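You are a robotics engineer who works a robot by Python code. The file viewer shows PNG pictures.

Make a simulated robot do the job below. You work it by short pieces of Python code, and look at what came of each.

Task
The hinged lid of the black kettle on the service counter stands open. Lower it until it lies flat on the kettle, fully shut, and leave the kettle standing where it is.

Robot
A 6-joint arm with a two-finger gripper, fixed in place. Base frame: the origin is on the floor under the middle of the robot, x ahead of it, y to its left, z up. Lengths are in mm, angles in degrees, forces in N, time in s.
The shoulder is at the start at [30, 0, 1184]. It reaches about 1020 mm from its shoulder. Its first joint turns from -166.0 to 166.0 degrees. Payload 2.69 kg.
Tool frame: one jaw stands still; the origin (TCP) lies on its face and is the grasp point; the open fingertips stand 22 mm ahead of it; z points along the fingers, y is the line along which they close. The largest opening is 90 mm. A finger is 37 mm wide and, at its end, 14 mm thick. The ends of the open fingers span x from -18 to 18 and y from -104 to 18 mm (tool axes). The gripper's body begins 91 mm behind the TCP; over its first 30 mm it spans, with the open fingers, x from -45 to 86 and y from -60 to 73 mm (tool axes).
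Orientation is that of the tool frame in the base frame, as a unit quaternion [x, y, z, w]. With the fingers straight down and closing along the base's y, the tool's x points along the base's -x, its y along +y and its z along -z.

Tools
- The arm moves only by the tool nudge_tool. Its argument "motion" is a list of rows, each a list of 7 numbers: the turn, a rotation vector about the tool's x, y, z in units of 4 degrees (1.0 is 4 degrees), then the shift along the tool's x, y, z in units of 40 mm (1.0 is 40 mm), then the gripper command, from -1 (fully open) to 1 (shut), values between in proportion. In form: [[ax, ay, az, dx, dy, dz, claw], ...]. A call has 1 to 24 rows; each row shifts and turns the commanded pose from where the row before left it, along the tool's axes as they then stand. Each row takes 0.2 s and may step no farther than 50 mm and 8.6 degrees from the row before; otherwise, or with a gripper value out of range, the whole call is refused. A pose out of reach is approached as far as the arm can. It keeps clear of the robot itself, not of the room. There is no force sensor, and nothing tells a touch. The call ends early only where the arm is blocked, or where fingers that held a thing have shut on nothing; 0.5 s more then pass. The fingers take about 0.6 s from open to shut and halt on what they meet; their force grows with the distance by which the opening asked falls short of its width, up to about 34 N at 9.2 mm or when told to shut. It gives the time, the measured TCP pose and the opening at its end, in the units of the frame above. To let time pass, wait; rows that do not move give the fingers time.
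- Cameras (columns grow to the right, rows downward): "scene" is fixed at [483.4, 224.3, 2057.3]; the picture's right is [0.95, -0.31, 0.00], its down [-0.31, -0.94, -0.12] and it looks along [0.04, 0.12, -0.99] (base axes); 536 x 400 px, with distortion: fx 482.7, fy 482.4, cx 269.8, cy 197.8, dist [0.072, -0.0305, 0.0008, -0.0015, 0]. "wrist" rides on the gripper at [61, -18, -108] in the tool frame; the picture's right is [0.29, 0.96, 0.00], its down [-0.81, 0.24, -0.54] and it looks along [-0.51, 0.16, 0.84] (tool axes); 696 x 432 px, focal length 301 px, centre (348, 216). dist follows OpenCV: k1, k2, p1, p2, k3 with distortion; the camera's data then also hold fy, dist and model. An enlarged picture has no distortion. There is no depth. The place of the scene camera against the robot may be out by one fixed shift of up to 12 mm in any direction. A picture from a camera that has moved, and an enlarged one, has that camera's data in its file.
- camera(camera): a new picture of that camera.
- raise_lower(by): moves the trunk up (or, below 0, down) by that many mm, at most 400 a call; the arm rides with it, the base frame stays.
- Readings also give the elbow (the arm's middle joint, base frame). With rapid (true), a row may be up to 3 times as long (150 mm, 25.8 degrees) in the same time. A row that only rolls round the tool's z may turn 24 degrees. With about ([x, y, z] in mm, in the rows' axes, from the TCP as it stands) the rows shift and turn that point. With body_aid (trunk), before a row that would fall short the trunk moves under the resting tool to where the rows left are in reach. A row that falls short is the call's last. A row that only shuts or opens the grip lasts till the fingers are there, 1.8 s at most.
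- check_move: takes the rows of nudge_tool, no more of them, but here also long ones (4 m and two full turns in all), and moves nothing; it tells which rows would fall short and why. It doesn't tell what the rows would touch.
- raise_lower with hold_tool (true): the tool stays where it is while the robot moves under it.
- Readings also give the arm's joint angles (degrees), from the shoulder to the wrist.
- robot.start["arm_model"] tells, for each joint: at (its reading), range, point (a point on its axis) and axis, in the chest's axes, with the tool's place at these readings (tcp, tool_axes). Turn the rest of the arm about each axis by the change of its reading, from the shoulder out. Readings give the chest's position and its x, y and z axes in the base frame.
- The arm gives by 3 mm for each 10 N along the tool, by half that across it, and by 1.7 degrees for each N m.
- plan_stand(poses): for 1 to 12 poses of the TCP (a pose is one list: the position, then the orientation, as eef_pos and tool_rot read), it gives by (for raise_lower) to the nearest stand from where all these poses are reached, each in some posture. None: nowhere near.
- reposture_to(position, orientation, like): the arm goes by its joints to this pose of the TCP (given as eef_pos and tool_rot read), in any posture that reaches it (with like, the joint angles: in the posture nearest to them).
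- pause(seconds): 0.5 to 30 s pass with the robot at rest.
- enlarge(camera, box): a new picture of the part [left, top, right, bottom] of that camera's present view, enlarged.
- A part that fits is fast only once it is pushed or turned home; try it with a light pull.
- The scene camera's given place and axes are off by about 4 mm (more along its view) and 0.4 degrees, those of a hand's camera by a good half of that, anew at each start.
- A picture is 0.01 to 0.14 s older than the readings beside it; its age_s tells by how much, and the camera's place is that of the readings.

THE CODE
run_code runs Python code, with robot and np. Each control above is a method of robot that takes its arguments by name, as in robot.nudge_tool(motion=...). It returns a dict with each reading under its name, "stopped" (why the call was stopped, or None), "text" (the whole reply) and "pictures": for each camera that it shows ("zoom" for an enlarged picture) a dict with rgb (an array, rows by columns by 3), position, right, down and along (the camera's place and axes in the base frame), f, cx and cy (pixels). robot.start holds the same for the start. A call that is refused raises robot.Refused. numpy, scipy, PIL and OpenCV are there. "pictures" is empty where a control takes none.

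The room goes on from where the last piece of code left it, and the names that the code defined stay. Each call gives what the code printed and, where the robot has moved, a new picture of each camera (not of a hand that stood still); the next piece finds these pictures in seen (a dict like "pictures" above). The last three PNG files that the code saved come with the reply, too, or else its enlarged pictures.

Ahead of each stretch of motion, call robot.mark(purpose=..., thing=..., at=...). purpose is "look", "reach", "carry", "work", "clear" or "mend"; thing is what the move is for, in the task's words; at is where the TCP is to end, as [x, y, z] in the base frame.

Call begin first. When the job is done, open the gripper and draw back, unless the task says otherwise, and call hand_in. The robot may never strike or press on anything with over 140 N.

Request:
begin()

```text
The code runs in /workdir/runs/start0.
time: 0.0
eef_pos: [255.5, 416.5, 1435.2]
tool_rot: [0.0, 1.0, -0.001, 0.0]
grip_width: 90.0
joint angles: [-61.5, 9.6, 0.0, 71.4, 0.0, 98.9, 61.4]
elbow: [81.4, 94.0, 1578.4]
trunk travel left (down, up): [-253.0, 287.0]
chest position: [1.7, 2.7, 1184.1]
chest axes: [[1.0, 0.0004, -0.0013], [-0.0004, 1.0, -0.0017], [0.0013, 0.0017, 1.0]]
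at 0 s; pictures: scene, wrist
```

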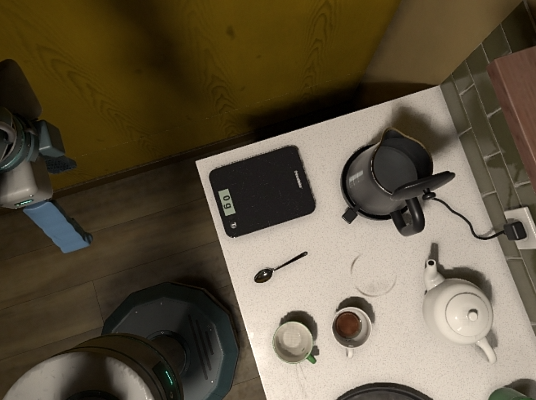

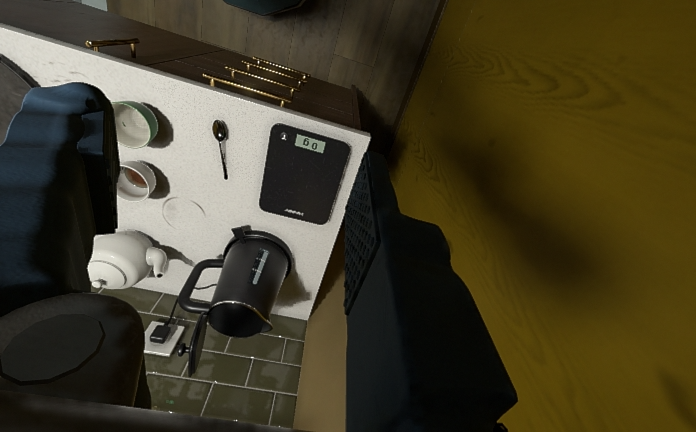

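```python
s=robot.start
print(s.keys())
print(s['arm_model'])
for k,p in s['pictures'].items():
    print(k,{a:b for a,b in p.items() if a!='rgb'})
z1=robot.enlarge(camera='scene',box=[320,110,480,250])
z2=robot.enlarge(camera='wrist',box=[150,210,320,390])
for z in (z1,z2):
    for k,p in z['pictures'].items():
        print(k,p['rgb'].shape,{a:b for a,b in p.items() if a!='rgb'})
```

```text
dict_keys(['stopped', 'text', 'time', 'eef_pos', 'tool_rot', 'grip_width', 'joint angles', 'elbow', 'trunk travel left (down, up)', 'chest position', 'chest axes', 'pictures', 'arm_model'])
{'at': [-61.45, 9.57, 0.0, 71.45, 0.0, 98.94, 61.43], 'range': [[-164.0, 164.0], [-84.0, 118.0], [0.0, 0.0], [2.0, 147.0], [-164.0, 164.0], [-115.0, 115.0], [-172.0, 172.0]], 'point': [[28.7, -1.7, -172.4], [28.4, -2.0, 0.7], [37.9, 15.6, 120.7], [78.8, 90.8, 394.3], [132.3, 189.3, 452.3], [252.4, 410.1, 492.6], [252.5, 410.2, 422.6]], 'axis': [[0.0013, 0.0017, -1.0], [-0.8784, 0.4779, -0.0004], [0.0, 0.0, 0.0], [-0.8784, 0.4779, -0.0004], [0.4718, 0.8674, 0.1583], [-0.8784, 0.4779, -0.0004], [0.0017, 0.0023, -1.0]], 'slides': [False, False, False, False, False, False, False], 'tcp': [252.8, 410.6, 254.6], 'tool_axes': [[-1.0, -0.0003, -0.0017], [-0.0003, 1.0, 0.0023], [0.0017, 0.0023, -1.0]]}
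scene {'position': array([ 483.4,  224.3, 2057.3]), 'right': array([ 0.951 , -0.3092,  0.    ]), 'down': array([-0.3068, -0.9437, -0.124 ]), 'along': array([ 0.0383,  0.1179, -0.9923]), 'f': 482.7, 'cx': 269.8, 'cy': 197.8, 'fy': 482.4, 'dist': array([ 0.072 , -0.0305,  0.0008, -0.0015,  0.    ]), 'model': 'radial', 'age_s': 0.088}
wrist {'position': array([ 196.8,  399. , 1544.2]), 'right': array([-2.883e-01,  9.576e-01,  6.000e-04]), 'down': array([0.8091, 0.2432, 0.535 ]), 'along': array([ 0.5121,  0.1546, -0.8449]), 'f': 300.8, 'cx': 348.0, 'cy': 216.0, 'age_s': 0.078}
zoom (396, 536, 3) {'position': array([ 483.4,  224.3, 2057.3]), 'right': array([ 0.951 , -0.3092,  0.    ]), 'down': array([-0.3068, -0.9437, -0.124 ]), 'along': array([ 0.0383,  0.1179, -0.9923]), 'f': 1365.4, 'cx': -97.3, 'cy': 248.0, 'age_s': 0.088}
zoom (432, 696, 3) {'position': array([ 196.8,  399. , 1544.2]), 'right': array([-2.883e-01,  9.576e-01,  6.000e-04]), 'down': array([0.8091, 0.2432, 0.535 ]), 'along': array([ 0.5121,  0.1546, -0.8449]), 'f': 722.0, 'cx': 619.2, 'cy': 14.4, 'age_s': 0.078}
at 0 s; pictures: 002_zoom.png, 003_zoom.png
```

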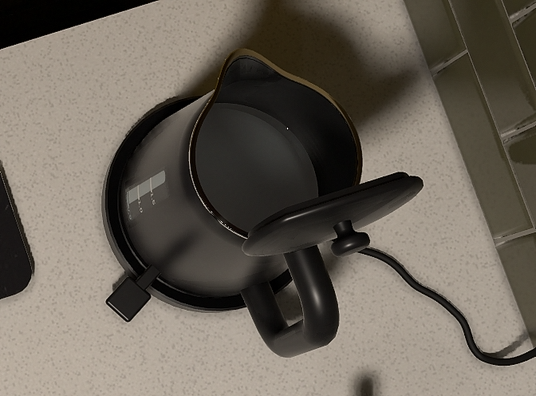

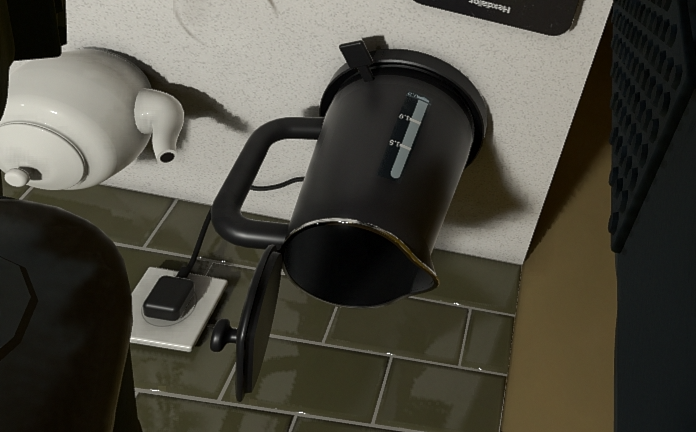

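```python
from PIL import Image
import cv2
def zoom(cam,box,name=None,gain=1.0,up=2):
    z=robot.enlarge(camera=cam,box=box)['pictures']['zoom']
    if name:
        im=z['rgb'].astype(float)/255
        im=(np.clip(im**0.6*gain,0,1)*255).astype(np.uint8)
        Image.fromarray(im).resize((im.shape[1]*up,im.shape[0]*up),Image.BICUBIC).save(name)
    return z
A=zoom('scene',[335,120,470,240],'a.png')
B=zoom('wrist',[165,255,295,385],'b.png')
for p in (A,B): print(p['rgb'].shape,{a:b for a,b in p.items() if a!='rgb'})
```

```text
(396, 536, 3) {'position': array([ 483.4,  224.3, 2057.3]), 'right': array([ 0.951 , -0.3092,  0.    ]), 'down': array([-0.3068, -0.9437, -0.124 ]), 'along': array([ 0.0383,  0.1179, -0.9923]), 'f': 1594.0, 'cx': -167.0, 'cy': 256.4, 'age_s': 0.088}
(432, 696, 3) {'position': array([ 196.8,  399. , 1544.2]), 'right': array([-2.883e-01,  9.576e-01,  6.000e-04]), 'down': array([0.8091, 0.2432, 0.535 ]), 'along': array([ 0.5121,  0.1546, -0.8449]), 'f': 999.6, 'cx': 740.1, 'cy': -129.6, 'age_s': 0.078}
at 0 s; pictures: a.png, b.png
```

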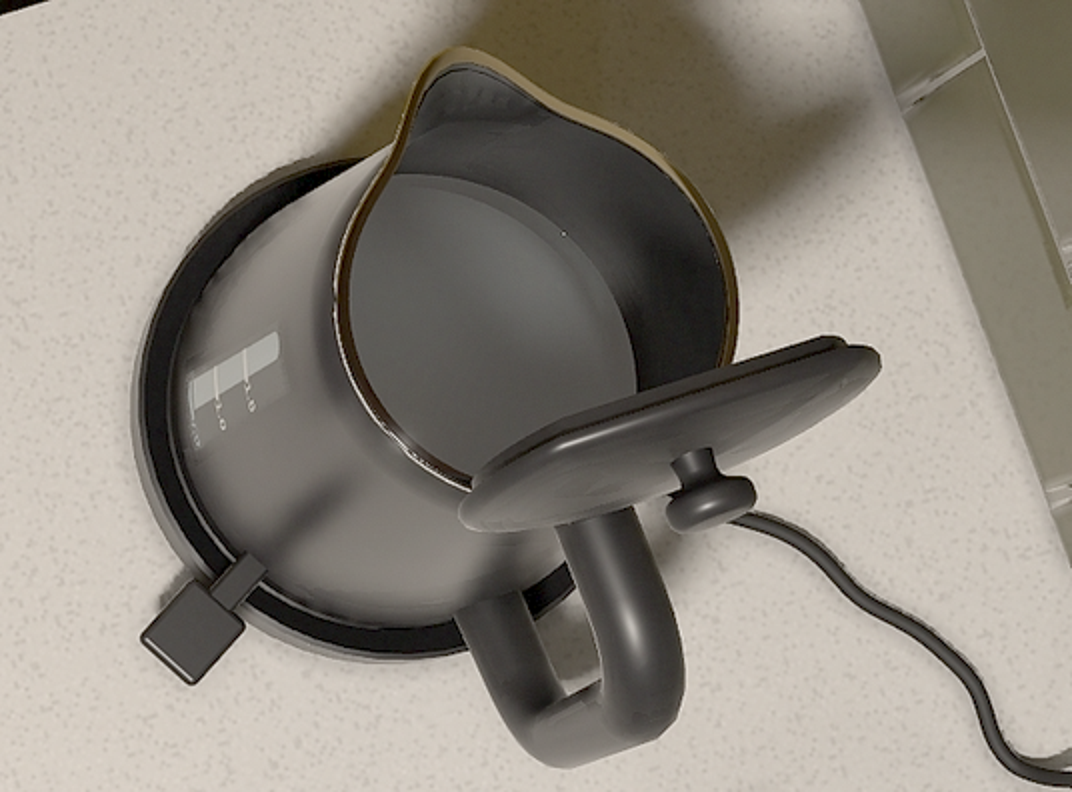

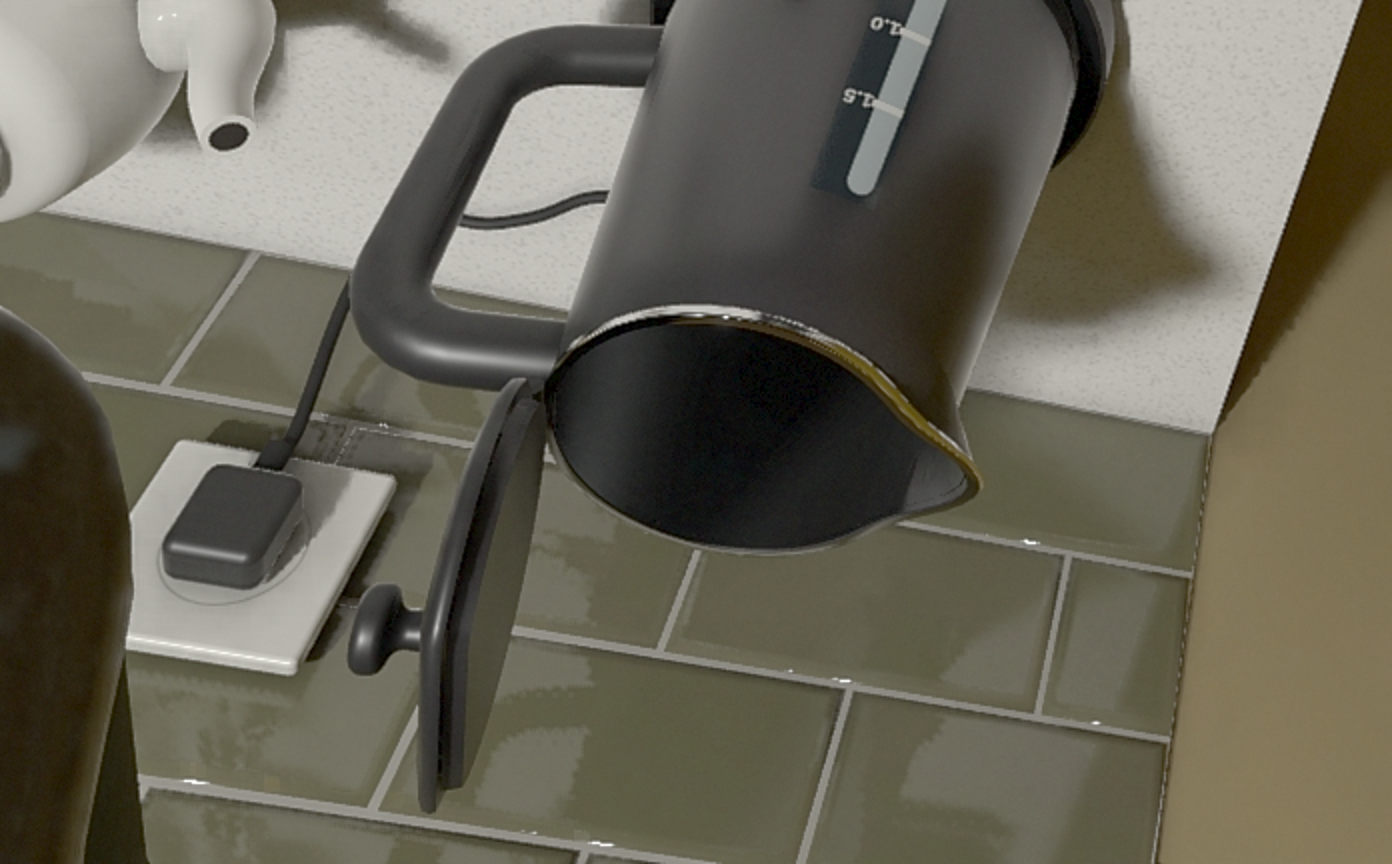

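```python
def ray(p,u,v,up=1):
    u=(u+0.5)/up-0.5; v=(v+0.5)/up-0.5
    if 'dist' in p:
        K=np.array([[p['f'],0,p['cx']],[0,p['fy'],p['cy']],[0,0,1]])
        x,y=cv2.undistortPoints(np.array([[[u,v]]],float),K,np.array(p['dist'],float))[0,0]
    else:
        x=(u-p['cx'])/p['f']; y=(v-p['cy'])/p['f']
    d=x*p['right']+y*p['down']+p['along']
    return np.array(p['position'],float),d/np.linalg.norm(d)
def tri(*rs):
    M=np.zeros((3,3));b=np.zeros(3)
    for o,d in rs:
        P=np.eye(3)-np.outer(d,d);M+=P;b+=P@o
    x=np.linalg.solve(M,b)
    return x.round(1),[round(float(np.linalg.norm(np.cross(x-o,d))),1) for o,d in rs]
def proj(p,X,up=1):
    X=np.atleast_2d(X)-p['position']
    z=X@p['along'];x=X@p['right']/z;y=X@p['down']/z
    if 'dist' in p:
        k1,k2,p1,p2,k3=p['dist'];r2=x*x+y*y;c=1+k1*r2+k2*r2*r2
        x,y=x*c+2*p1*x*y+p2*(r2+2*x*x),y*c+p1*(r2+2*y*y)+2*p2*x*y
    return (np.c_[x*p['f']+p['cx'],y*p.get('fy',p['f'])+p['cy']]+0.5)*up-0.5
def onz(r,z):
    o,d=r;return (o+d*(z-o[2])/d[2]).round(1)
S0=s['pictures']['scene'];W0=s['pictures']['wrist']
print('spout',tri(ray(A,457,50,2),ray(B,981,487,2)))
print('knob',tri(ray(A,712,503,2),ray(B,375,630,2)))
print('1.5mark',tri(ray(A,247,366,2),ray(B,890,107,2)))
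print('counter corner',tri(ray(S0,195.5,160.5),ray(W0,370,134)))
print('counter back corner',tri(ray(S0,439,86),ray(B,1211,434,2)))
print('scale lcd',tri(ray(S0,226.5,202),ray(W0,310,144)))
print('teapot spout',tri(ray(S0,431,262),ray(B,229,135,2)))
print('switch',tri(ray(A,191,630,2),ray(z2['pictures']['zoom'],355,53)))
```

```text
spout (array([ 794.6,  400.6, 1107.8]), [2.5, 2.5])
knob (array([ 789.7,  243.3, 1194.3]), [2.2, 2.2])
1.5mark (array([ 722.2,  337.6, 1016.4]), [2.4, 2.4])
counter corner (array([381.4, 509.3, 870.6]), [2.6, 2.6])
counter back corner (array([1013.9,  502.7,  894.5]), [4.3, 4.3])
scale lcd (array([426.5, 382.8, 914.1]), [0.3, 0.3])
teapot spout (array([ 808.4,  112.5, 1012.4]), [1.4, 1.4])
switch (array([690.6, 261.6, 933.7]), [0.8, 0.8])
at 0 s; pictures: none, as the robot has not moved
```

```python
C=zoom('scene',[400,0,536,260],'c.png')
D=zoom('scene',[0,110,130,270],'d.png')
E=zoom('wrist',[300,130,480,340],'e.png',gain=1.8)
```

```text
at 0 s; pictures: c.png, d.png, e.png
```

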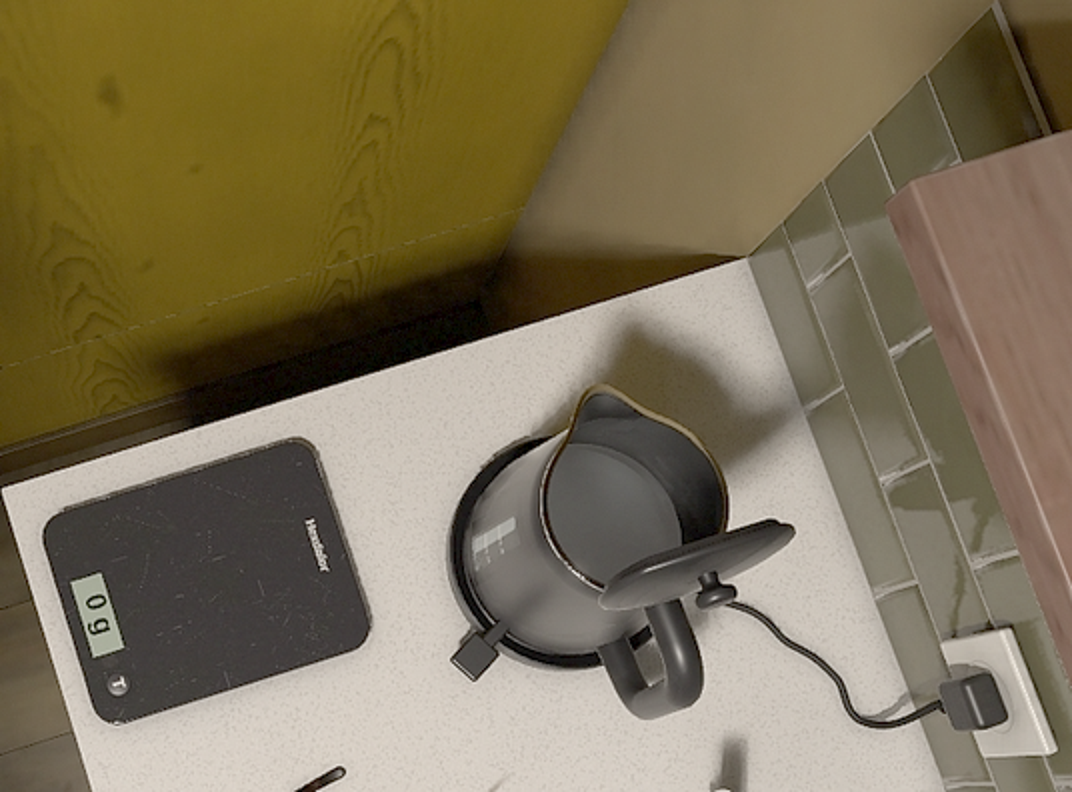

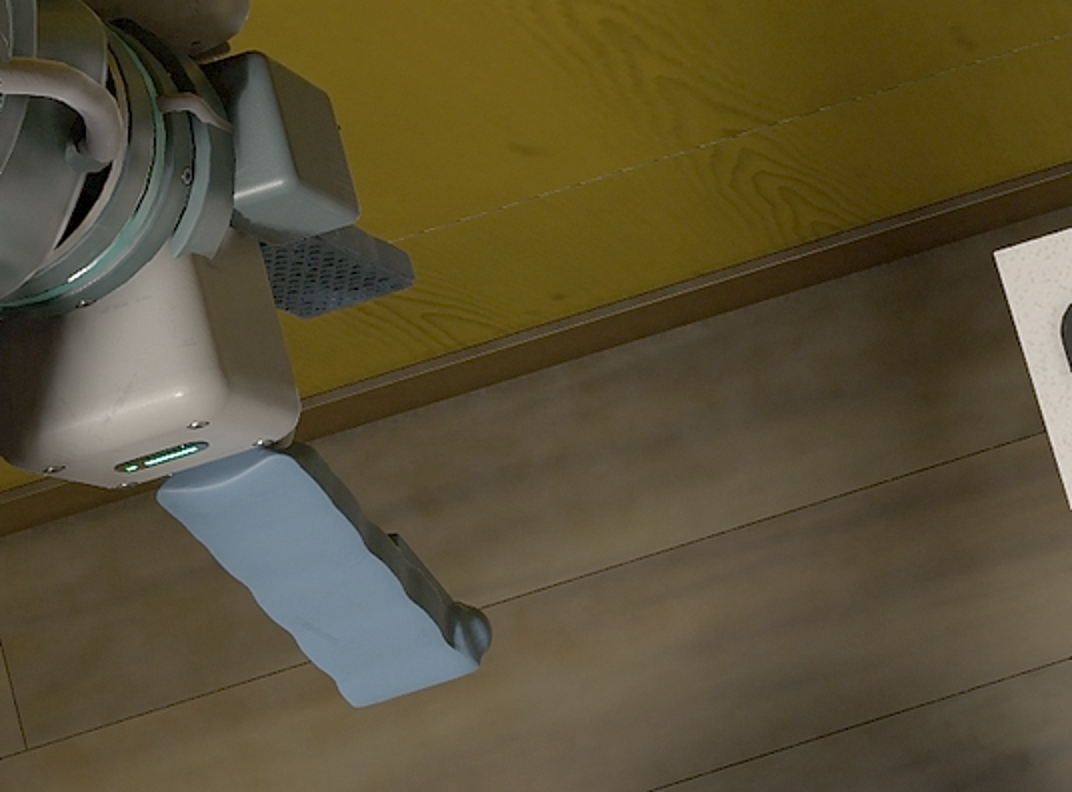

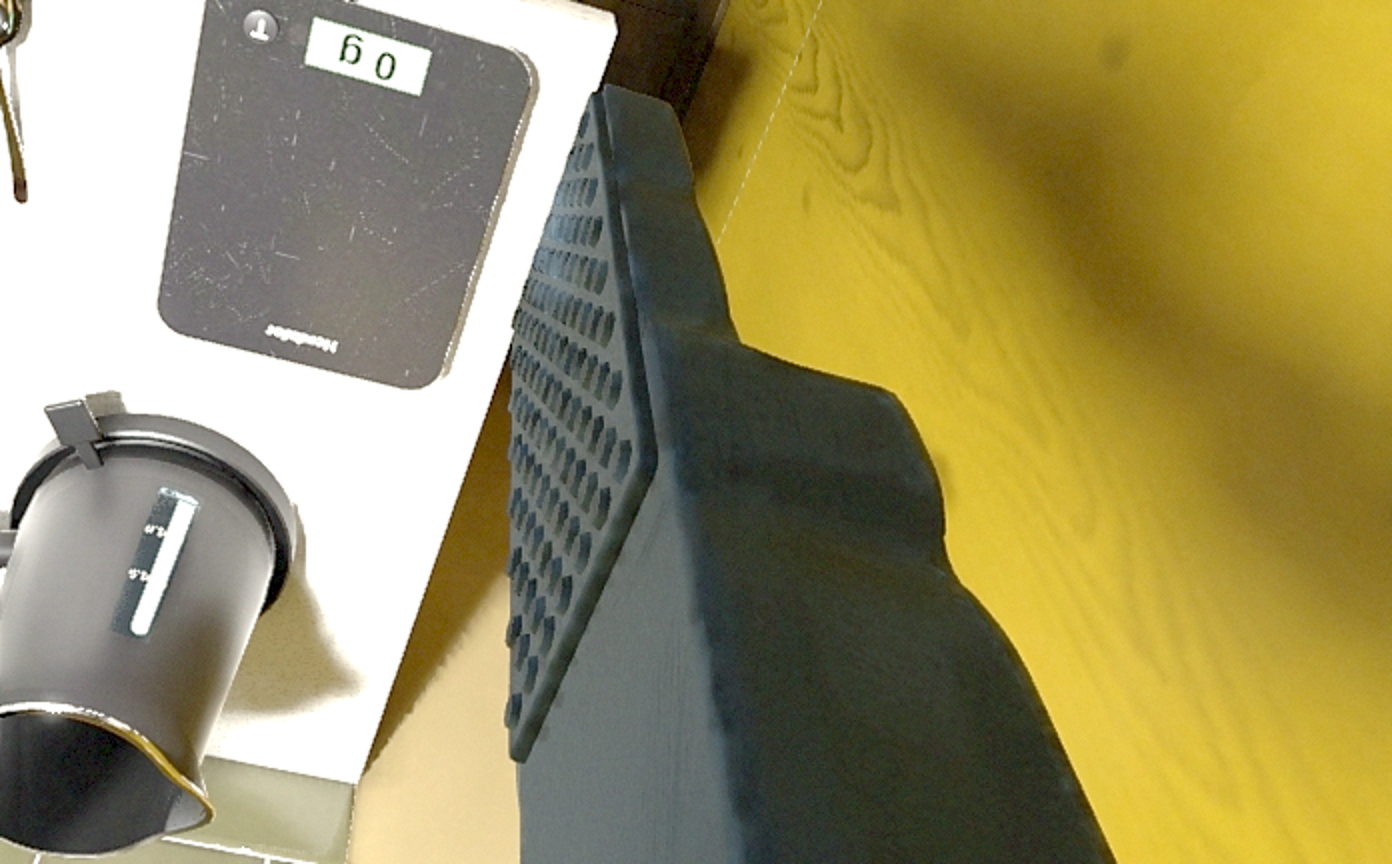

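```python
F=zoom('wrist',[0,60,260,432],'f.png',gain=1.8)
from scipy.optimize import least_squares
from scipy.spatial.transform import Rotation as Rot
rimA=[(372,188),(348,232),(334,285),(335,330),(348,378),(378,425),(420,464),(462,488),(735,355),(739,305),(730,250),(703,196),(665,156),(620,128)]
rimB=[(556,360),(590,330),(640,311),(700,305),(760,311),(820,333),(870,365),(546,400),(554,450),(585,495),(640,532),(700,551),(770,556),(830,549)]
lidA=[(459,512),(470,527),(500,533),(545,527),(610,512),(660,495),(730,470),(790,440),(840,408),(872,381),(882,360),(872,348)]
lidB=[(518,379),(503,390),(480,440),(455,500),(435,570),(421,640),(417,720),(419,790),(428,812)]
def circ(c,a,b,r,n=720):
    t=np.linspace(0,2*np.pi,n);return c+r*(np.outer(np.cos(t),a)+np.outer(np.sin(t),b))
def dist2(P,pts):
    pts=np.array(pts,float)
    a=P[:-1];d=P[1:]-a
    t=np.clip(((pts[:,None]-a)*d).sum(2)/((d*d).sum(1)+1e-12),0,1)
    return np.linalg.norm(pts[:,None]-a-t[...,None]*d,axis=2).min(1)
def shifted(p,d):
    q=dict(p);q['position']=p['position']+d;return q
def res(x):
    c=x[:3];r=x[3];d=x[4:7];sp=x[7:10];kn=x[10:13]
    A2=shifted(A,d)
    Cc=circ(c,[1,0,0],[0,1,0],r)
    return np.r_[dist2(proj(A2,Cc,2),rimA),dist2(proj(B,Cc,2),rimB),proj(A2,sp,2)[0]-[457,48],proj(B,sp,2)[0]-[982,487],proj(A2,kn,2)[0]-[712,503],proj(B,kn,2)[0]-[375,630],d/4]
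o=least_squares(res,np.r_[790,330,1108,60,0,0,0,794,400,1108,790,243,1194]);print(o.x.round(1),np.abs(o.fun).round(1))
# tool-frame geometry of the pad
def Rof(r): return Rot.from_quat(r['tool_rot']).as_matrix()
R0=Rof(s);p0=np.array(s['eef_pos'])
for uv in [(593,95),(513,325),(655,465),(520,762)]:
    oo,d=ray(E,*uv,2);oo=R0.T@(oo-p0);d=R0.T@d
    print((oo+d*(0.5-oo[1])/d[1]).round(1))
for z in (1350,1400,1450,1500,1550): print(onz(ray(C,888,205,2),z),onz(ray(C,1045,135,2),z))
print('wall',onz(ray(D,500,345,2),0),onz(ray(D,500,300,2),80))
```

```text
[ 782.6  322.3 1116.2   61.2   -6.8    6.3    5.7  787.   404.2 1114.4
  782.4  247.6 1199.3] [2.4 2.1 0.3 1.2 1.9 0.  1.  0.9 0.2 0.7 0.3 0.5 0.4 1.2 0.2 1.2 1.7 2.1
 3.1 0.8 1.2 5.7 2.3 2.9 4.8 3.4 0.2 0.2 0.3 2.2 2.1 1.2 0.  0.1 0.1 0.1
 1.7 1.6 1.4]
[21.3  0.5  0.5]
[-4.7  0.5  0.8]
[ 22.6   0.5 -57.1]
[ -2.2   0.5 -56.8]
[ 882.8  395.9 1350. ] [ 970.6  405.7 1350. ]
[ 854.6  383.8 1400. ] [ 936.2  392.9 1400. ]
[ 826.4  371.6 1450. ] [ 901.7  380.1 1450. ]
[ 798.1  359.5 1500. ] [ 867.3  367.2 1500. ]
[ 769.9  347.4 1550. ] [ 832.9  354.4 1550. ]
wall [-125.1  774.7    0. ] [-91.2 790.   80. ]
at 0 s; pictures: f.png
```

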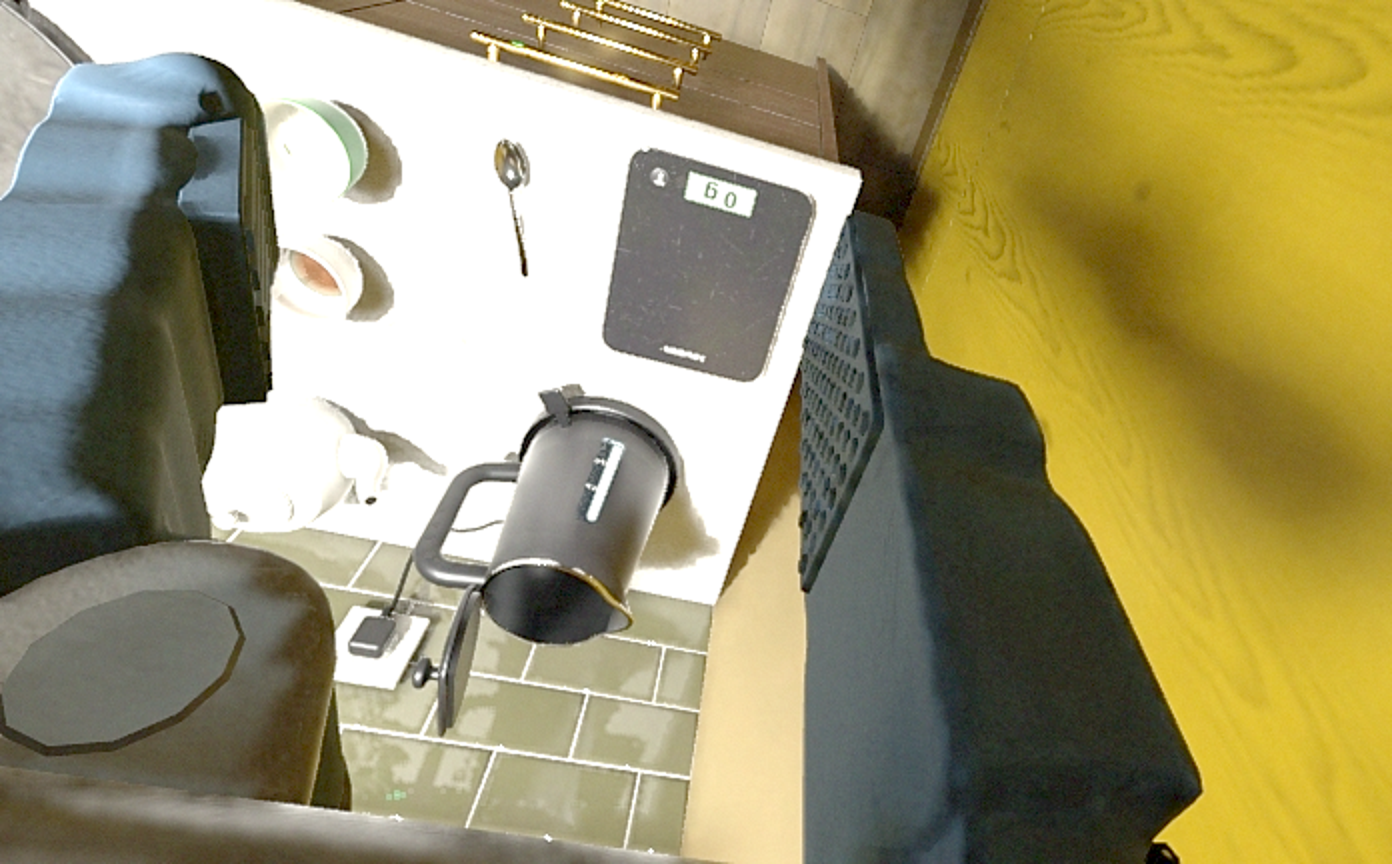

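```python
am=s['arm_model']
def fk(q,r=s):
    R=np.eye(3);t=np.zeros(3);pts=[]
    for i in range(7):
        ax=np.array(am['axis'][i]);p=np.array(am['point'][i])
        pts.append(R@p+t)
        if np.linalg.norm(ax)<.5: continue
        Ri=Rot.from_rotvec(ax/np.linalg.norm(ax)*np.radians(q[i]-am['at'][i])).as_matrix()
        t=t+R@(p-Ri@p);R=R@Ri
    Cx=np.array(r['chest axes']).T;c=np.array(r['chest position'])
    return Cx@(R@np.array(am['tcp'])+t)+c,Cx@R@np.array(am['tool_axes']).T,[Cx@p+c for p in pts]
def ik(p,R,q0):
    def f(q):
        a,b,_=fk(q);return np.r_[a-p,200*Rot.from_matrix(b@R.T).as_rotvec(),q[2]]
    o=least_squares(f,q0);return o.x.round(1),round(o.cost,2)
print(fk(s['joint angles'])[:2])
H=np.array([780,258,1120.])
def lidpose(th,back=0):
    t=np.radians(th);n=np.array([0,-np.sin(t),np.cos(t)]);r=np.array([0,np.cos(t),np.sin(t)])
    z=np.array([1.,0,0]);R=np.c_[n,np.cross(z,n),z]
    return H+50*r+32*n-z*(5+back),R
for q0 in ([-25,20,0,110,30,-50,100],[-25,20,0,110,-150,50,0],[-25,20,0,110,150,50,0]):
    print()
    for th,b in ((85,130),(85,0),(45,0),(0,0),(0,120)):
        q0,c=ik(*lidpose(th,b),q0);print(th,b,q0,c)
# lid plane fit
d=o.x[4:7];A2=shifted(A,d)
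def lidres(x):
    c=x[:3];th,yaw=np.radians(x[3:5]);r=x[5]
    Rz=Rot.from_euler('z',yaw).as_matrix()
    Cc=circ(c,Rz@[1,0,0],Rz@[0,np.cos(th),np.sin(th)],r)
    kn=c+x[6]*(Rz@[0,-np.sin(th),np.cos(th)])
    return np.r_[dist2(proj(A2,Cc,2),lidA)-5,dist2(proj(B,Cc,2),lidB)-6,(kn-o.x[10:13])*3]
o2=least_squares(lidres,[782,272,1195,80,-3,62,25]);print(o2.x.round(1),o2.fun.round(1))
```

```text
(array([ 254.50691899,  414.3998723 , 1437.74475179]), array([[-9.99999812e-01, -2.09387920e-03,  8.97849569e-04],
       [-2.09863083e-03,  1.00000086e+00,  1.52153990e-03],
       [-9.01026207e-04,  1.51964282e-03, -1.00000482e+00]]))

85 130 [-31.3  33.5   0.  123.2  33.6 -70.3 252.4] 0.0
85 0 [-24.4  43.1   0.  101.2  29.2 -57.9 248.5] 0.0
45 0 [-28.   44.3  -0.   97.5  34.1 -56.9 204.7] 0.0
0 0 [-31.2  48.7   0.   93.2  37.6 -58.2 157.9] 0.0
0 120 [-38.4  40.1  -0.  113.4  41.6 -69.5 162.8] 0.0

85 130 [ -31.3   33.6   -0.   123.2 -146.4   70.3   72.4] 0.0
85 0 [ -24.4   43.1   -0.   101.2 -150.8   57.9   68.5] 0.0
45 0 [ -28.    44.3    0.    97.5 -145.9   56.9   24.7] 0.0
0 0 [ -31.2   48.7    0.    93.2 -142.4   58.2  -22.1] 0.0
0 120 [ -38.4   40.1    0.   113.4 -138.4   69.5  -17.2] 0.0

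85 130 [-31.3  33.6  -0.  123.2 213.6  70.3  72.4] 0.0
85 0 [-24.4  43.1  -0.  101.2 209.2  57.9  68.5] 0.0
45 0 [-28.   44.3  -0.   97.5 214.1  56.9  24.7] 0.0
0 0 [-31.2  48.7  -0.   93.2 217.6  58.2 -22.1] 0.0
0 120 [-38.4  40.1  -0.  113.4 221.6  69.5 -17.2] 0.0
[ 7.8120e+02  2.6820e+02  1.1918e+03  8.0000e+01 -2.0000e-01  6.1200e+01
  2.1600e+01] [ -3.4  -4.6  -1.   -0.5   1.4   1.2   4.    2.6  -0.4  -3.5   0.8   5.3
  12.8  -2.1  -3.7   3.5   6.3   5.5  -4.7   4.4  -0.9  -4.   -2.  -11.4]
at 0 s; pictures: none, as the robot has not moved
```

```python
def rows_from(p,R,poses):
    rows=[]
    for p2,R2,g in poses:
        rows.append([*(np.degrees(Rot.from_matrix(R.T@R2).as_rotvec())/4),*(R.T@(p2-p)/40),g]);p,R=p2,R2
    return [[float(v) for v in r] for r in rows]
def claw(w): return 1-2*w/90
def ease(n,a=0.25):
    t=(np.arange(n)+.5)/n;v=np.minimum(1,np.minimum(t,1-t)/a);return np.cumsum(v)/v.sum()
def line(p,R,p2,R2,n,g0,g1):
    rv=Rot.from_matrix(R.T@R2).as_rotvec()
    return [(p+(p2-p)*u,R@Rot.from_rotvec(rv*u).as_matrix(),g0+(g1-g0)*u) for u in ease(n)]
_,Rg=lidpose(85)
knob=o.x[10:13]
ppre=knob+Rg@np.array([6,16,-120.])
print(ppre)
P=line(p0,R0,ppre,Rg,22,-1,claw(55))
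q=np.array(s['joint angles'])
for p_,R_,g in P:
    q,c=ik(p_,R_,q);pts=fk(q)[2];print(p_.round(),q,c,pts[3].round(),pts[5].round())
rows=rows_from(p0,R0,P)
print(max(np.linalg.norm(r[:3])*4 for r in rows),max(np.linalg.norm(r[3:6])*40 for r in rows))
print(robot.check_move(motion=rows)['text'])
```

```text
[ 662.42282085  240.19564958 1183.87374031]
[ 258.  416. 1434.] [-61.5  10.1  -0.   71.4  -0.6  98.8  61. ] 0.0 [  83.   97. 1577.] [ 256.  418. 1672.]
[ 264.  413. 1430.] [-61.4  10.3  -0.   71.7  -2.1  98.7  59.5] 0.0 [  83.   99. 1577.] [ 258.  419. 1668.]
[ 276.  408. 1423.] [-61.2  10.7   0.   72.4  -4.8  98.3  57. ] 0.0 [  85.  101. 1576.] [ 262.  422. 1660.]
[ 291.  401. 1413.] [-61.   11.2  -0.   73.6  -8.5  97.5  53.7] 0.0 [  87.  104. 1575.] [ 266.  427. 1648.]
[ 311.  392. 1401.] [-60.8  11.6   0.   75.6 -13.3  95.9  49.7] 0.0 [  89.  106. 1574.] [ 270.  431. 1632.]
[ 336.  382. 1385.] [-60.4  11.9  -0.   78.6 -19.2  93.2  45.4] 0.0 [  91.  107. 1573.] [ 275.  433. 1610.]
[ 361.  371. 1370.] [-60.   12.1   0.   82.  -25.2  89.7  41.9] 0.0 [  92.  108. 1573.] [ 280.  434. 1586.]
[ 385.  360. 1355.] [-59.5  12.3  -0.   85.9 -31.3  85.7  39.1] 0.0 [  94.  108. 1573.] [ 284.  433. 1558.]
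[ 410.  350. 1340.] [-58.7  12.5  -0.   90.1 -37.7  81.2  37.3] 0.0 [  96.  109. 1572.] [ 290.  428. 1529.]
[ 434.  339. 1325.] [-57.8  12.8  -0.   94.4 -44.4  76.6  36.5] 0.0 [  99.  109. 1572.] [ 295.  422. 1499.]
[ 459.  328. 1310.] [-56.6  13.2  -0.   98.8 -51.8  71.8  36.7] 0.0 [ 102.  110. 1571.] [ 301.  413. 1467.]
[ 484.  318. 1294.] [-55.1  14.    0.  103.1 -60.1  67.3  38.2] 0.0 [ 108.  113. 1569.] [ 309.  401. 1433.]
[ 508.  307. 1279.] [-53.2  15.1  -0.  107.3 -69.5  63.2  41. ] 0.0 [ 116.  116. 1566.] [ 318.  386. 1399.]
[ 533.  296. 1264.] [-50.8  16.6   0.  111.1 -80.2  60.1  45.1] 0.0 [ 127.  120. 1562.] [ 330.  368. 1365.]
[ 557.  286. 1249.] [-48.1  18.7  -0.  114.5 -92.1  58.1  50.5] 0.0 [ 142.  125. 1556.] [ 342.  349. 1329.]
[ 582.  275. 1234.] [ -44.8   21.3   -0.   117.2 -104.9   57.8   56.4] 0.0 [ 161.  131. 1548.] [ 358.  326. 1294.]
[ 607.  264. 1218.] [ -41.1   24.5    0.   119.1 -117.9   59.2   62.1] 0.0 [ 184.  135. 1537.] [ 375.  302. 1260.]
[ 627.  256. 1206.] [ -37.8   27.5    0.   120.  -128.4   61.6   66. ] 0.0 [ 206.  137. 1526.] [ 391.  281. 1232.]
[ 642.  249. 1196.] [ -35.    30.1    0.   120.1 -136.2   63.9   68.4] 0.0 [ 225.  137. 1516.] [ 405.  264. 1211.]
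[ 653.  244. 1189.] [ -32.9   32.     0.   120.  -141.6   65.8   69.6] 0.0 [ 239.  136. 1508.] [ 416.  250. 1196.]
[ 660.  241. 1185.] [ -31.7   33.2   -0.   119.7 -144.7   67.    70.2] 0.0 [ 247.  135. 1502.] [ 422.  243. 1187.]
[ 662.  240. 1184.] [ -31.2   33.6   -0.   119.6 -145.8   67.4   70.4] 0.0 [ 250.  134. 1501.] [ 425.  240. 1184.]
7.425577344080715 30.808427587328858
every row is in reach
at 0 s; pictures: scene, wrist
```

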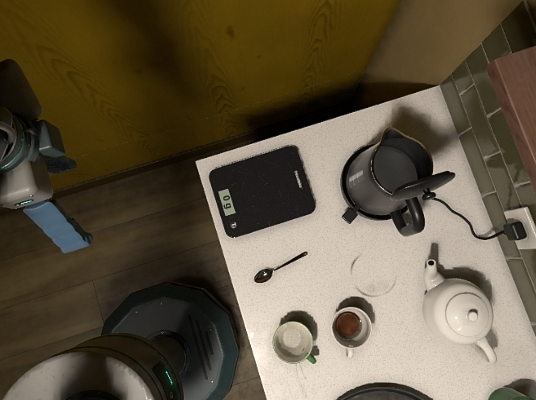

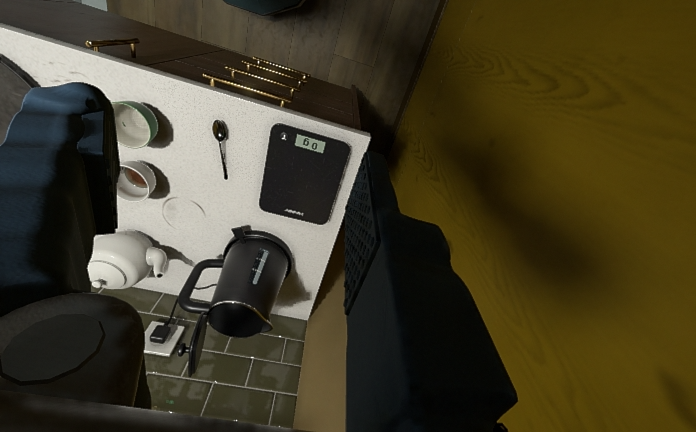

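```python
robot.mark(purpose='reach',thing='knob of the kettle lid',at=[float(v) for v in ppre])
r1=robot.nudge_tool(motion=rows);print(r1['text'])
```

```text
time: 5.5
eef_pos: [663.0, 237.7, 1185.5]
tool_rot: [0.522, -0.479, 0.519, -0.478]
grip_width: 54.9
joint angles: [-31.1, 32.7, 0.0, 120.4, -145.9, 67.2, 70.6]
elbow: [245.2, 129.1, 1503.6]
joints allow a turn about the tool's z of: [100.0, -240.0]
trunk travel left (down, up): [-253.0, 287.0]
chest position: [3.3, 0.8, 1183.2]
chest axes: [[1.0, 0.0, -0.0027], [0.0, 1.0, -0.0013], [0.0027, 0.0013, 1.0]]
at 6 s; pictures: scene, wrist
```

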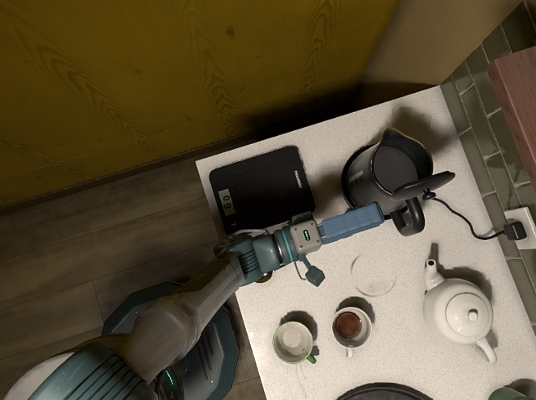

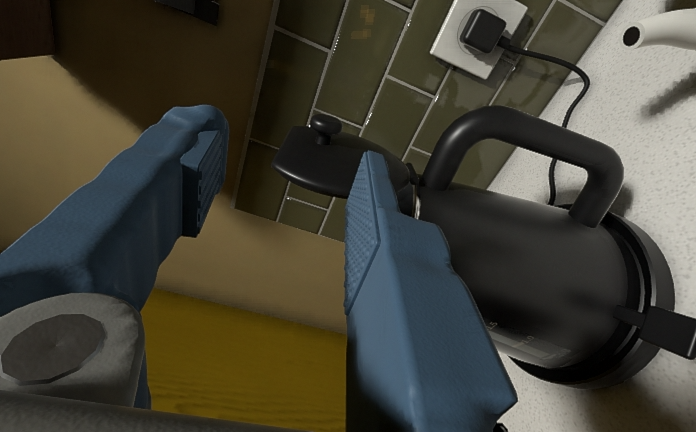

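```python
G=zoom('wrist',[262,95,462,225],'g.png',gain=1.7)
G2=zoom('wrist',[365,145,465,225],'g2.png',gain=2.0)
G3=zoom('scene',[350,150,460,240],'g3.png',gain=1.2)
for p in (G,G2,G3): print(p['rgb'].shape,{a:b for a,b in p.items() if a!='rgb'})
```

```text
(432, 696, 3) {'position': array([ 554.3,  179.7, 1208.2]), 'right': array([-0.0025, -0.3654, -0.9309]), 'down': array([-0.5372,  0.7856, -0.3069]), 'along': array([ 0.8435,  0.4993, -0.1982]), 'f': 999.6, 'cx': 301.5, 'cy': 402.1, 'age_s': 0.082}
(432, 696, 3) {'position': array([ 554.3,  179.7, 1208.2]), 'right': array([-0.0025, -0.3654, -0.9309]), 'down': array([-0.5372,  0.7856, -0.3069]), 'along': array([ 0.8435,  0.4993, -0.1982]), 'f': 1624.4, 'cx': -13.8, 'cy': 383.4, 'age_s': 0.082}
(396, 536, 3) {'position': array([ 483.4,  224.3, 2057.3]), 'right': array([ 0.951 , -0.3092,  0.    ]), 'down': array([-0.3068, -0.9437, -0.124 ]), 'along': array([ 0.0383,  0.1179, -0.9923]), 'f': 2124.3, 'cx': -323.2, 'cy': 210.1, 'age_s': 0.091}
at 6 s; pictures: g.png, g2.png, g3.png
```

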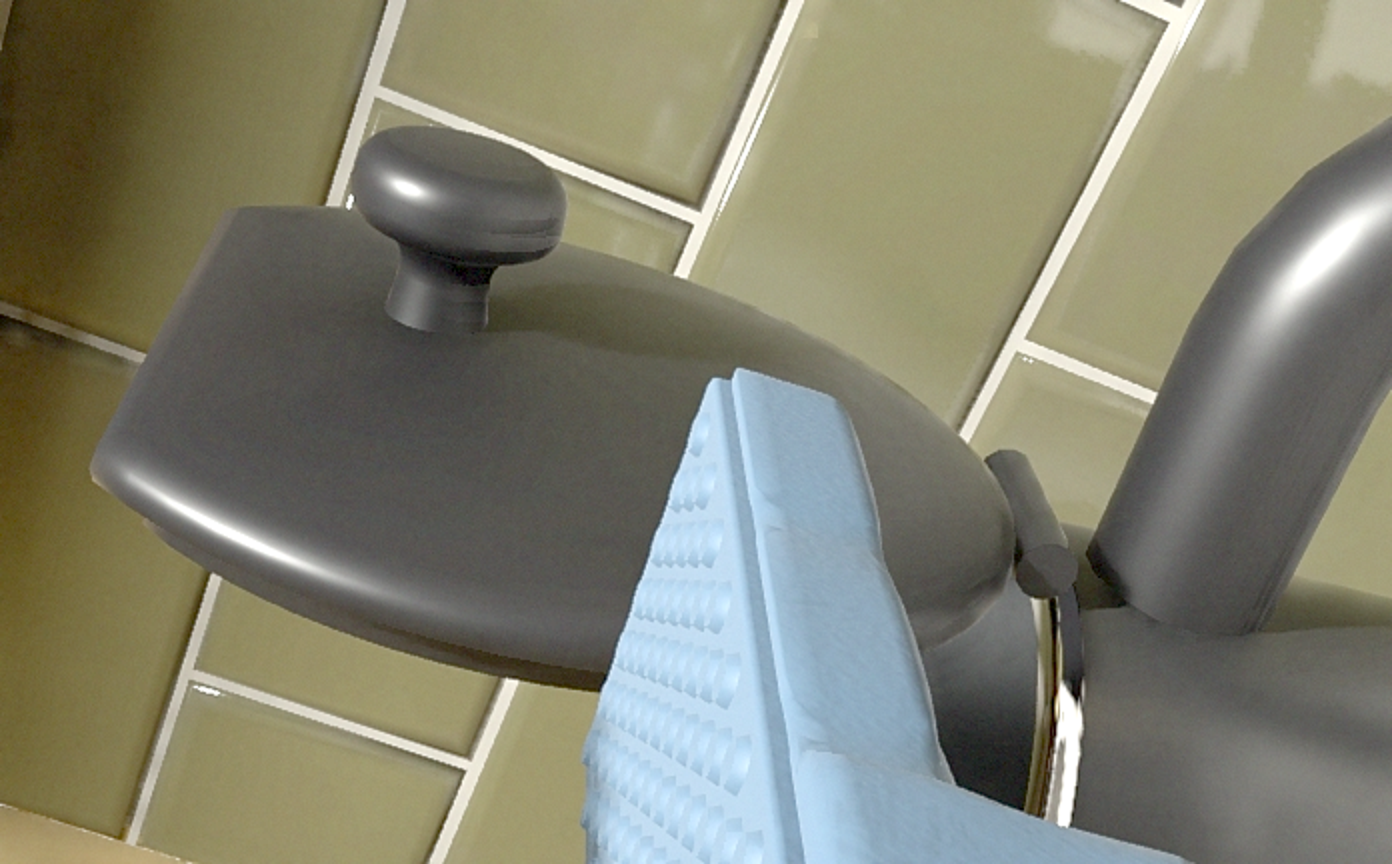

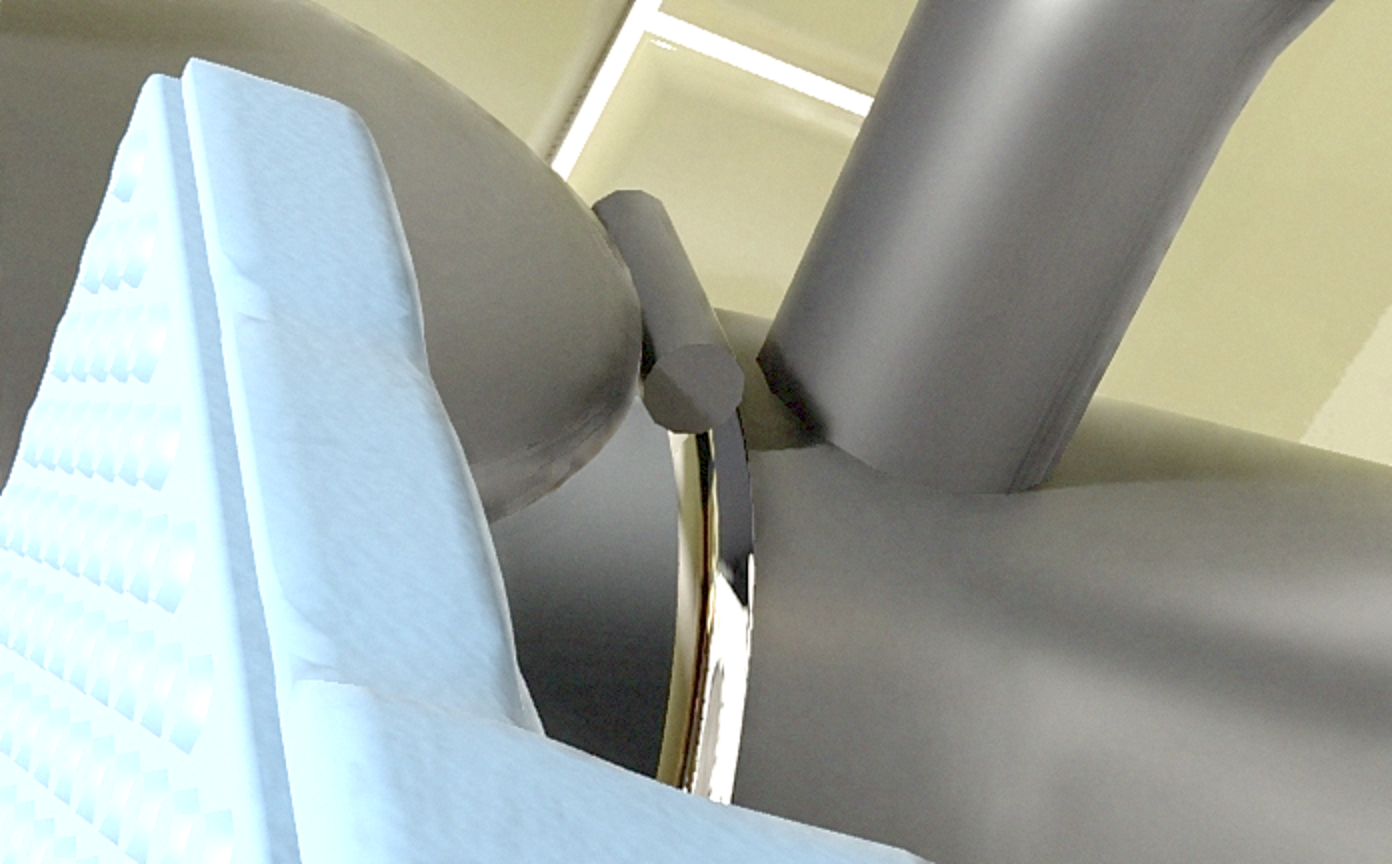

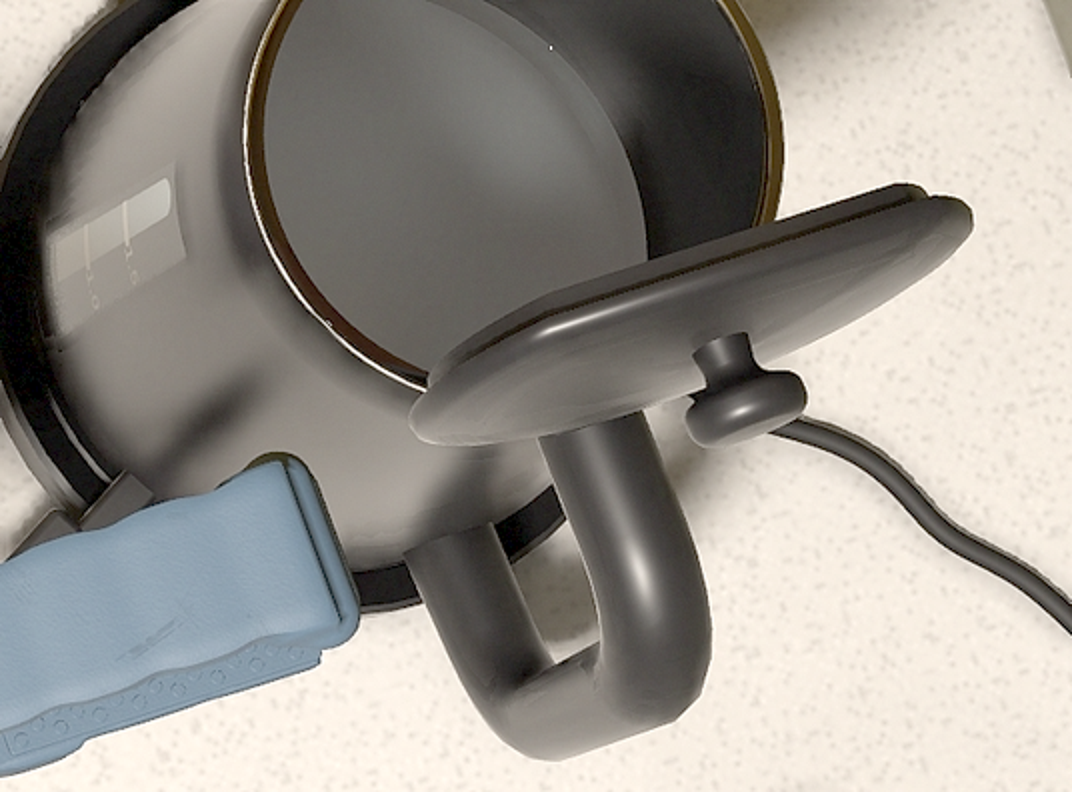

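```python
p1=np.array(r1['eef_pos']);R1=Rof(r1)
def adj(p,d,w):
    q=dict(p);Rr=Rot.from_rotvec(np.radians(w)).as_matrix()
    q['position']=p['position']+d
    for k in('right','down','along'):q[k]=Rr@p[k]
    return q
rimG2=[(745,430),(753,520),(753,600),(746,700),(735,790)]
def unpack(x):
    m=dict(c=x[:3],r=x[3],yaw=x[4],hy=x[5],hz=x[6],hl=x[7],th=x[8],kr=x[9],kn=x[10],sn=x[11],sp=x[12])
    Rz=Rot.from_euler('z',m['yaw'],degrees=True).as_matrix();t=np.radians(m['th'])
    m['ax']=Rz[:,0];m['fw']=Rz[:,1]
    m['H']=m['c']-m['hy']*m['fw']+[0,0,m['hz']]
    m['rv']=Rz@[0,np.cos(t),np.sin(t)];m['nv']=Rz@[0,-np.sin(t),np.cos(t)]
    m['K']=m['H']+m['kr']*m['rv']+m['kn']*m['nv'];m['S']=m['H']+m['kr']*m['rv']+m['sn']*m['nv']
    return m
def res(x):
    m=unpack(x);ds,ws,dw,ww=x[13:16],x[16:19],x[19:22],x[22:25]
    fr,fn,fl=x[25:28]
    a=adj(A,ds,ws);g3=adj(G3,ds,ws);b=adj(B,R0@dw,R0@ww);g=adj(G,R1@dw,R1@ww);g2=adj(G2,R1@dw,R1@ww)
    Cc=circ(m['c'],[1,0,0],[0,1,0],m['r']);sp=m['c']+m['sp']*m['fw']
    e=lambda p,X,uv,sg:(proj(p,X,2)[0]-uv)/sg
    Fm=m['H']+fr*m['rv']+fn*m['nv']
    return np.r_[dist2(proj(a,Cc,2),rimA)/2,dist2(proj(b,Cc,2),rimB)/4,dist2(proj(g2,Cc-[0,0,2],2),rimG2)/15,
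      e(a,sp,[457,48],3),e(b,sp,[982,487],3),e(a,m['K'],[712,503],2),e(b,m['K'],[375,630],2),e(g,m['K'],[458,196],2),
      e(g3,m['S'],[721,352],3),e(g,m['S'],[437,308],3),
      e(g2,m['H']-m['hl']*m['ax'],[693,388],3),e(g2,m['H']+m['hl']*m['ax'],[630,229],5),
      e(g,Fm-fl*m['ax'],[91,470],6),e(g,Fm+fl*m['ax'],[228,214],8),(fn-2)/2,
      e(g3,p1+R1@[15,3.7,19],[320,662],6),
      ds/7,ws/.4,dw/2,ww/.25]
x0=np.r_[783,322,1116,61,-2,62,4,12,82,75,27,12,82,np.zeros(12),115,2,30]
o3=least_squares(res,x0);m=unpack(o3.x)
np.set_printoptions(suppress=True,precision=2)
print(m);print(o3.x[13:]);print(o3.fun.round(1))
cov=np.linalg.inv(o3.jac.T@o3.jac);print(np.sqrt(np.diag(cov)).round(2))
print('knob dia',216/2/G['f']*((m['K']-G['position'])@G['along']))
print('knob in tool',R1.T@(m['K']-p1),'hinge in tool',R1.T@(m['H']-p1))
```

```text
{'c': array([ 779.53,  318.97, 1118.96]), 'r': np.float64(60.71253113216147), 'yaw': np.float64(-1.0324326328745292), 'hy': np.float64(62.385737028347734), 'hz': np.float64(4.904650225861288), 'hl': np.float64(13.901174328740353), 'th': np.float64(81.2606124578378), 'kr': np.float64(75.21455564491336), 'kn': np.float64(23.794641492711655), 'sn': np.float64(10.739206860526737), 'sp': np.float64(81.19132926383129), 'ax': array([ 1.  , -0.02, -0.  ]), 'fw': array([0.02, 1.  , 0.  ]), 'H': array([ 778.41,  256.6 , 1123.86]), 'rv': array([0.  , 0.15, 0.99]), 'nv': array([-0.02, -0.99,  0.15]), 'K': array([ 778.19,  244.51, 1201.82]), 'S': array([ 778.43,  257.41, 1199.84])}
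[ -9.57   1.32  -0.2    0.14  -0.13   0.05  -0.86  -1.47  -1.74   0.05
   0.12   0.18 105.2    2.13  41.76]
[ 0.8  0.6  0.6  1.   1.3  0.3  0.3  0.3  0.4  0.6  0.1  0.1  0.2  0.5
  0.3  0.5  0.6  0.7  0.9  0.4  0.1  1.2  0.5  0.7  1.1  0.7  0.1  0.
  0.5  0.5  0.5  0.3  0.1 -2.2  1.3  0.5  0.1 -1.   0.9 -0.4 -0.7 -0.4
  0.3 -0.1 -0.5  0.  -0.3  0.1 -0.  -0.1  0.   0.   0.  -0.   0.   0.1
 -1.   0.5 -1.4  0.2 -0.   0.3 -0.3  0.1 -0.4 -0.7 -0.9  0.2  0.5  0.7]
[1.76 1.08 1.87 0.4  0.48 0.67 0.6  0.52 0.99 0.85 1.31 1.32 0.81 4.12
 4.21 5.07 0.26 0.25 0.33 1.29 1.65 1.63 0.19 0.15 0.17 1.19 1.71 1.68]
knob dia 24.03723858169208
knob in tool [ -5.17 -17.29 115.14] hinge in tool [-23.76  59.38 115.7 ]
at 6 s; pictures: none, as the robot has not moved
```

```python
J=zoom('wrist',[150,90,270,250],'j.png',gain=1.2)
J2=zoom('wrist',[320,140,420,325],'j2.png',gain=1.2)
J3=zoom('scene',[310,190,400,255],'j3.png',gain=1.2)
print(R1.T@(J['position']-p1),R0.T@(W0['position']-p0))
```

```text
[  59.46  -17.33 -108.9 ] [  58.7   -17.72 -108.96]
at 6 s; pictures: j.png, j2.png, j3.png
```

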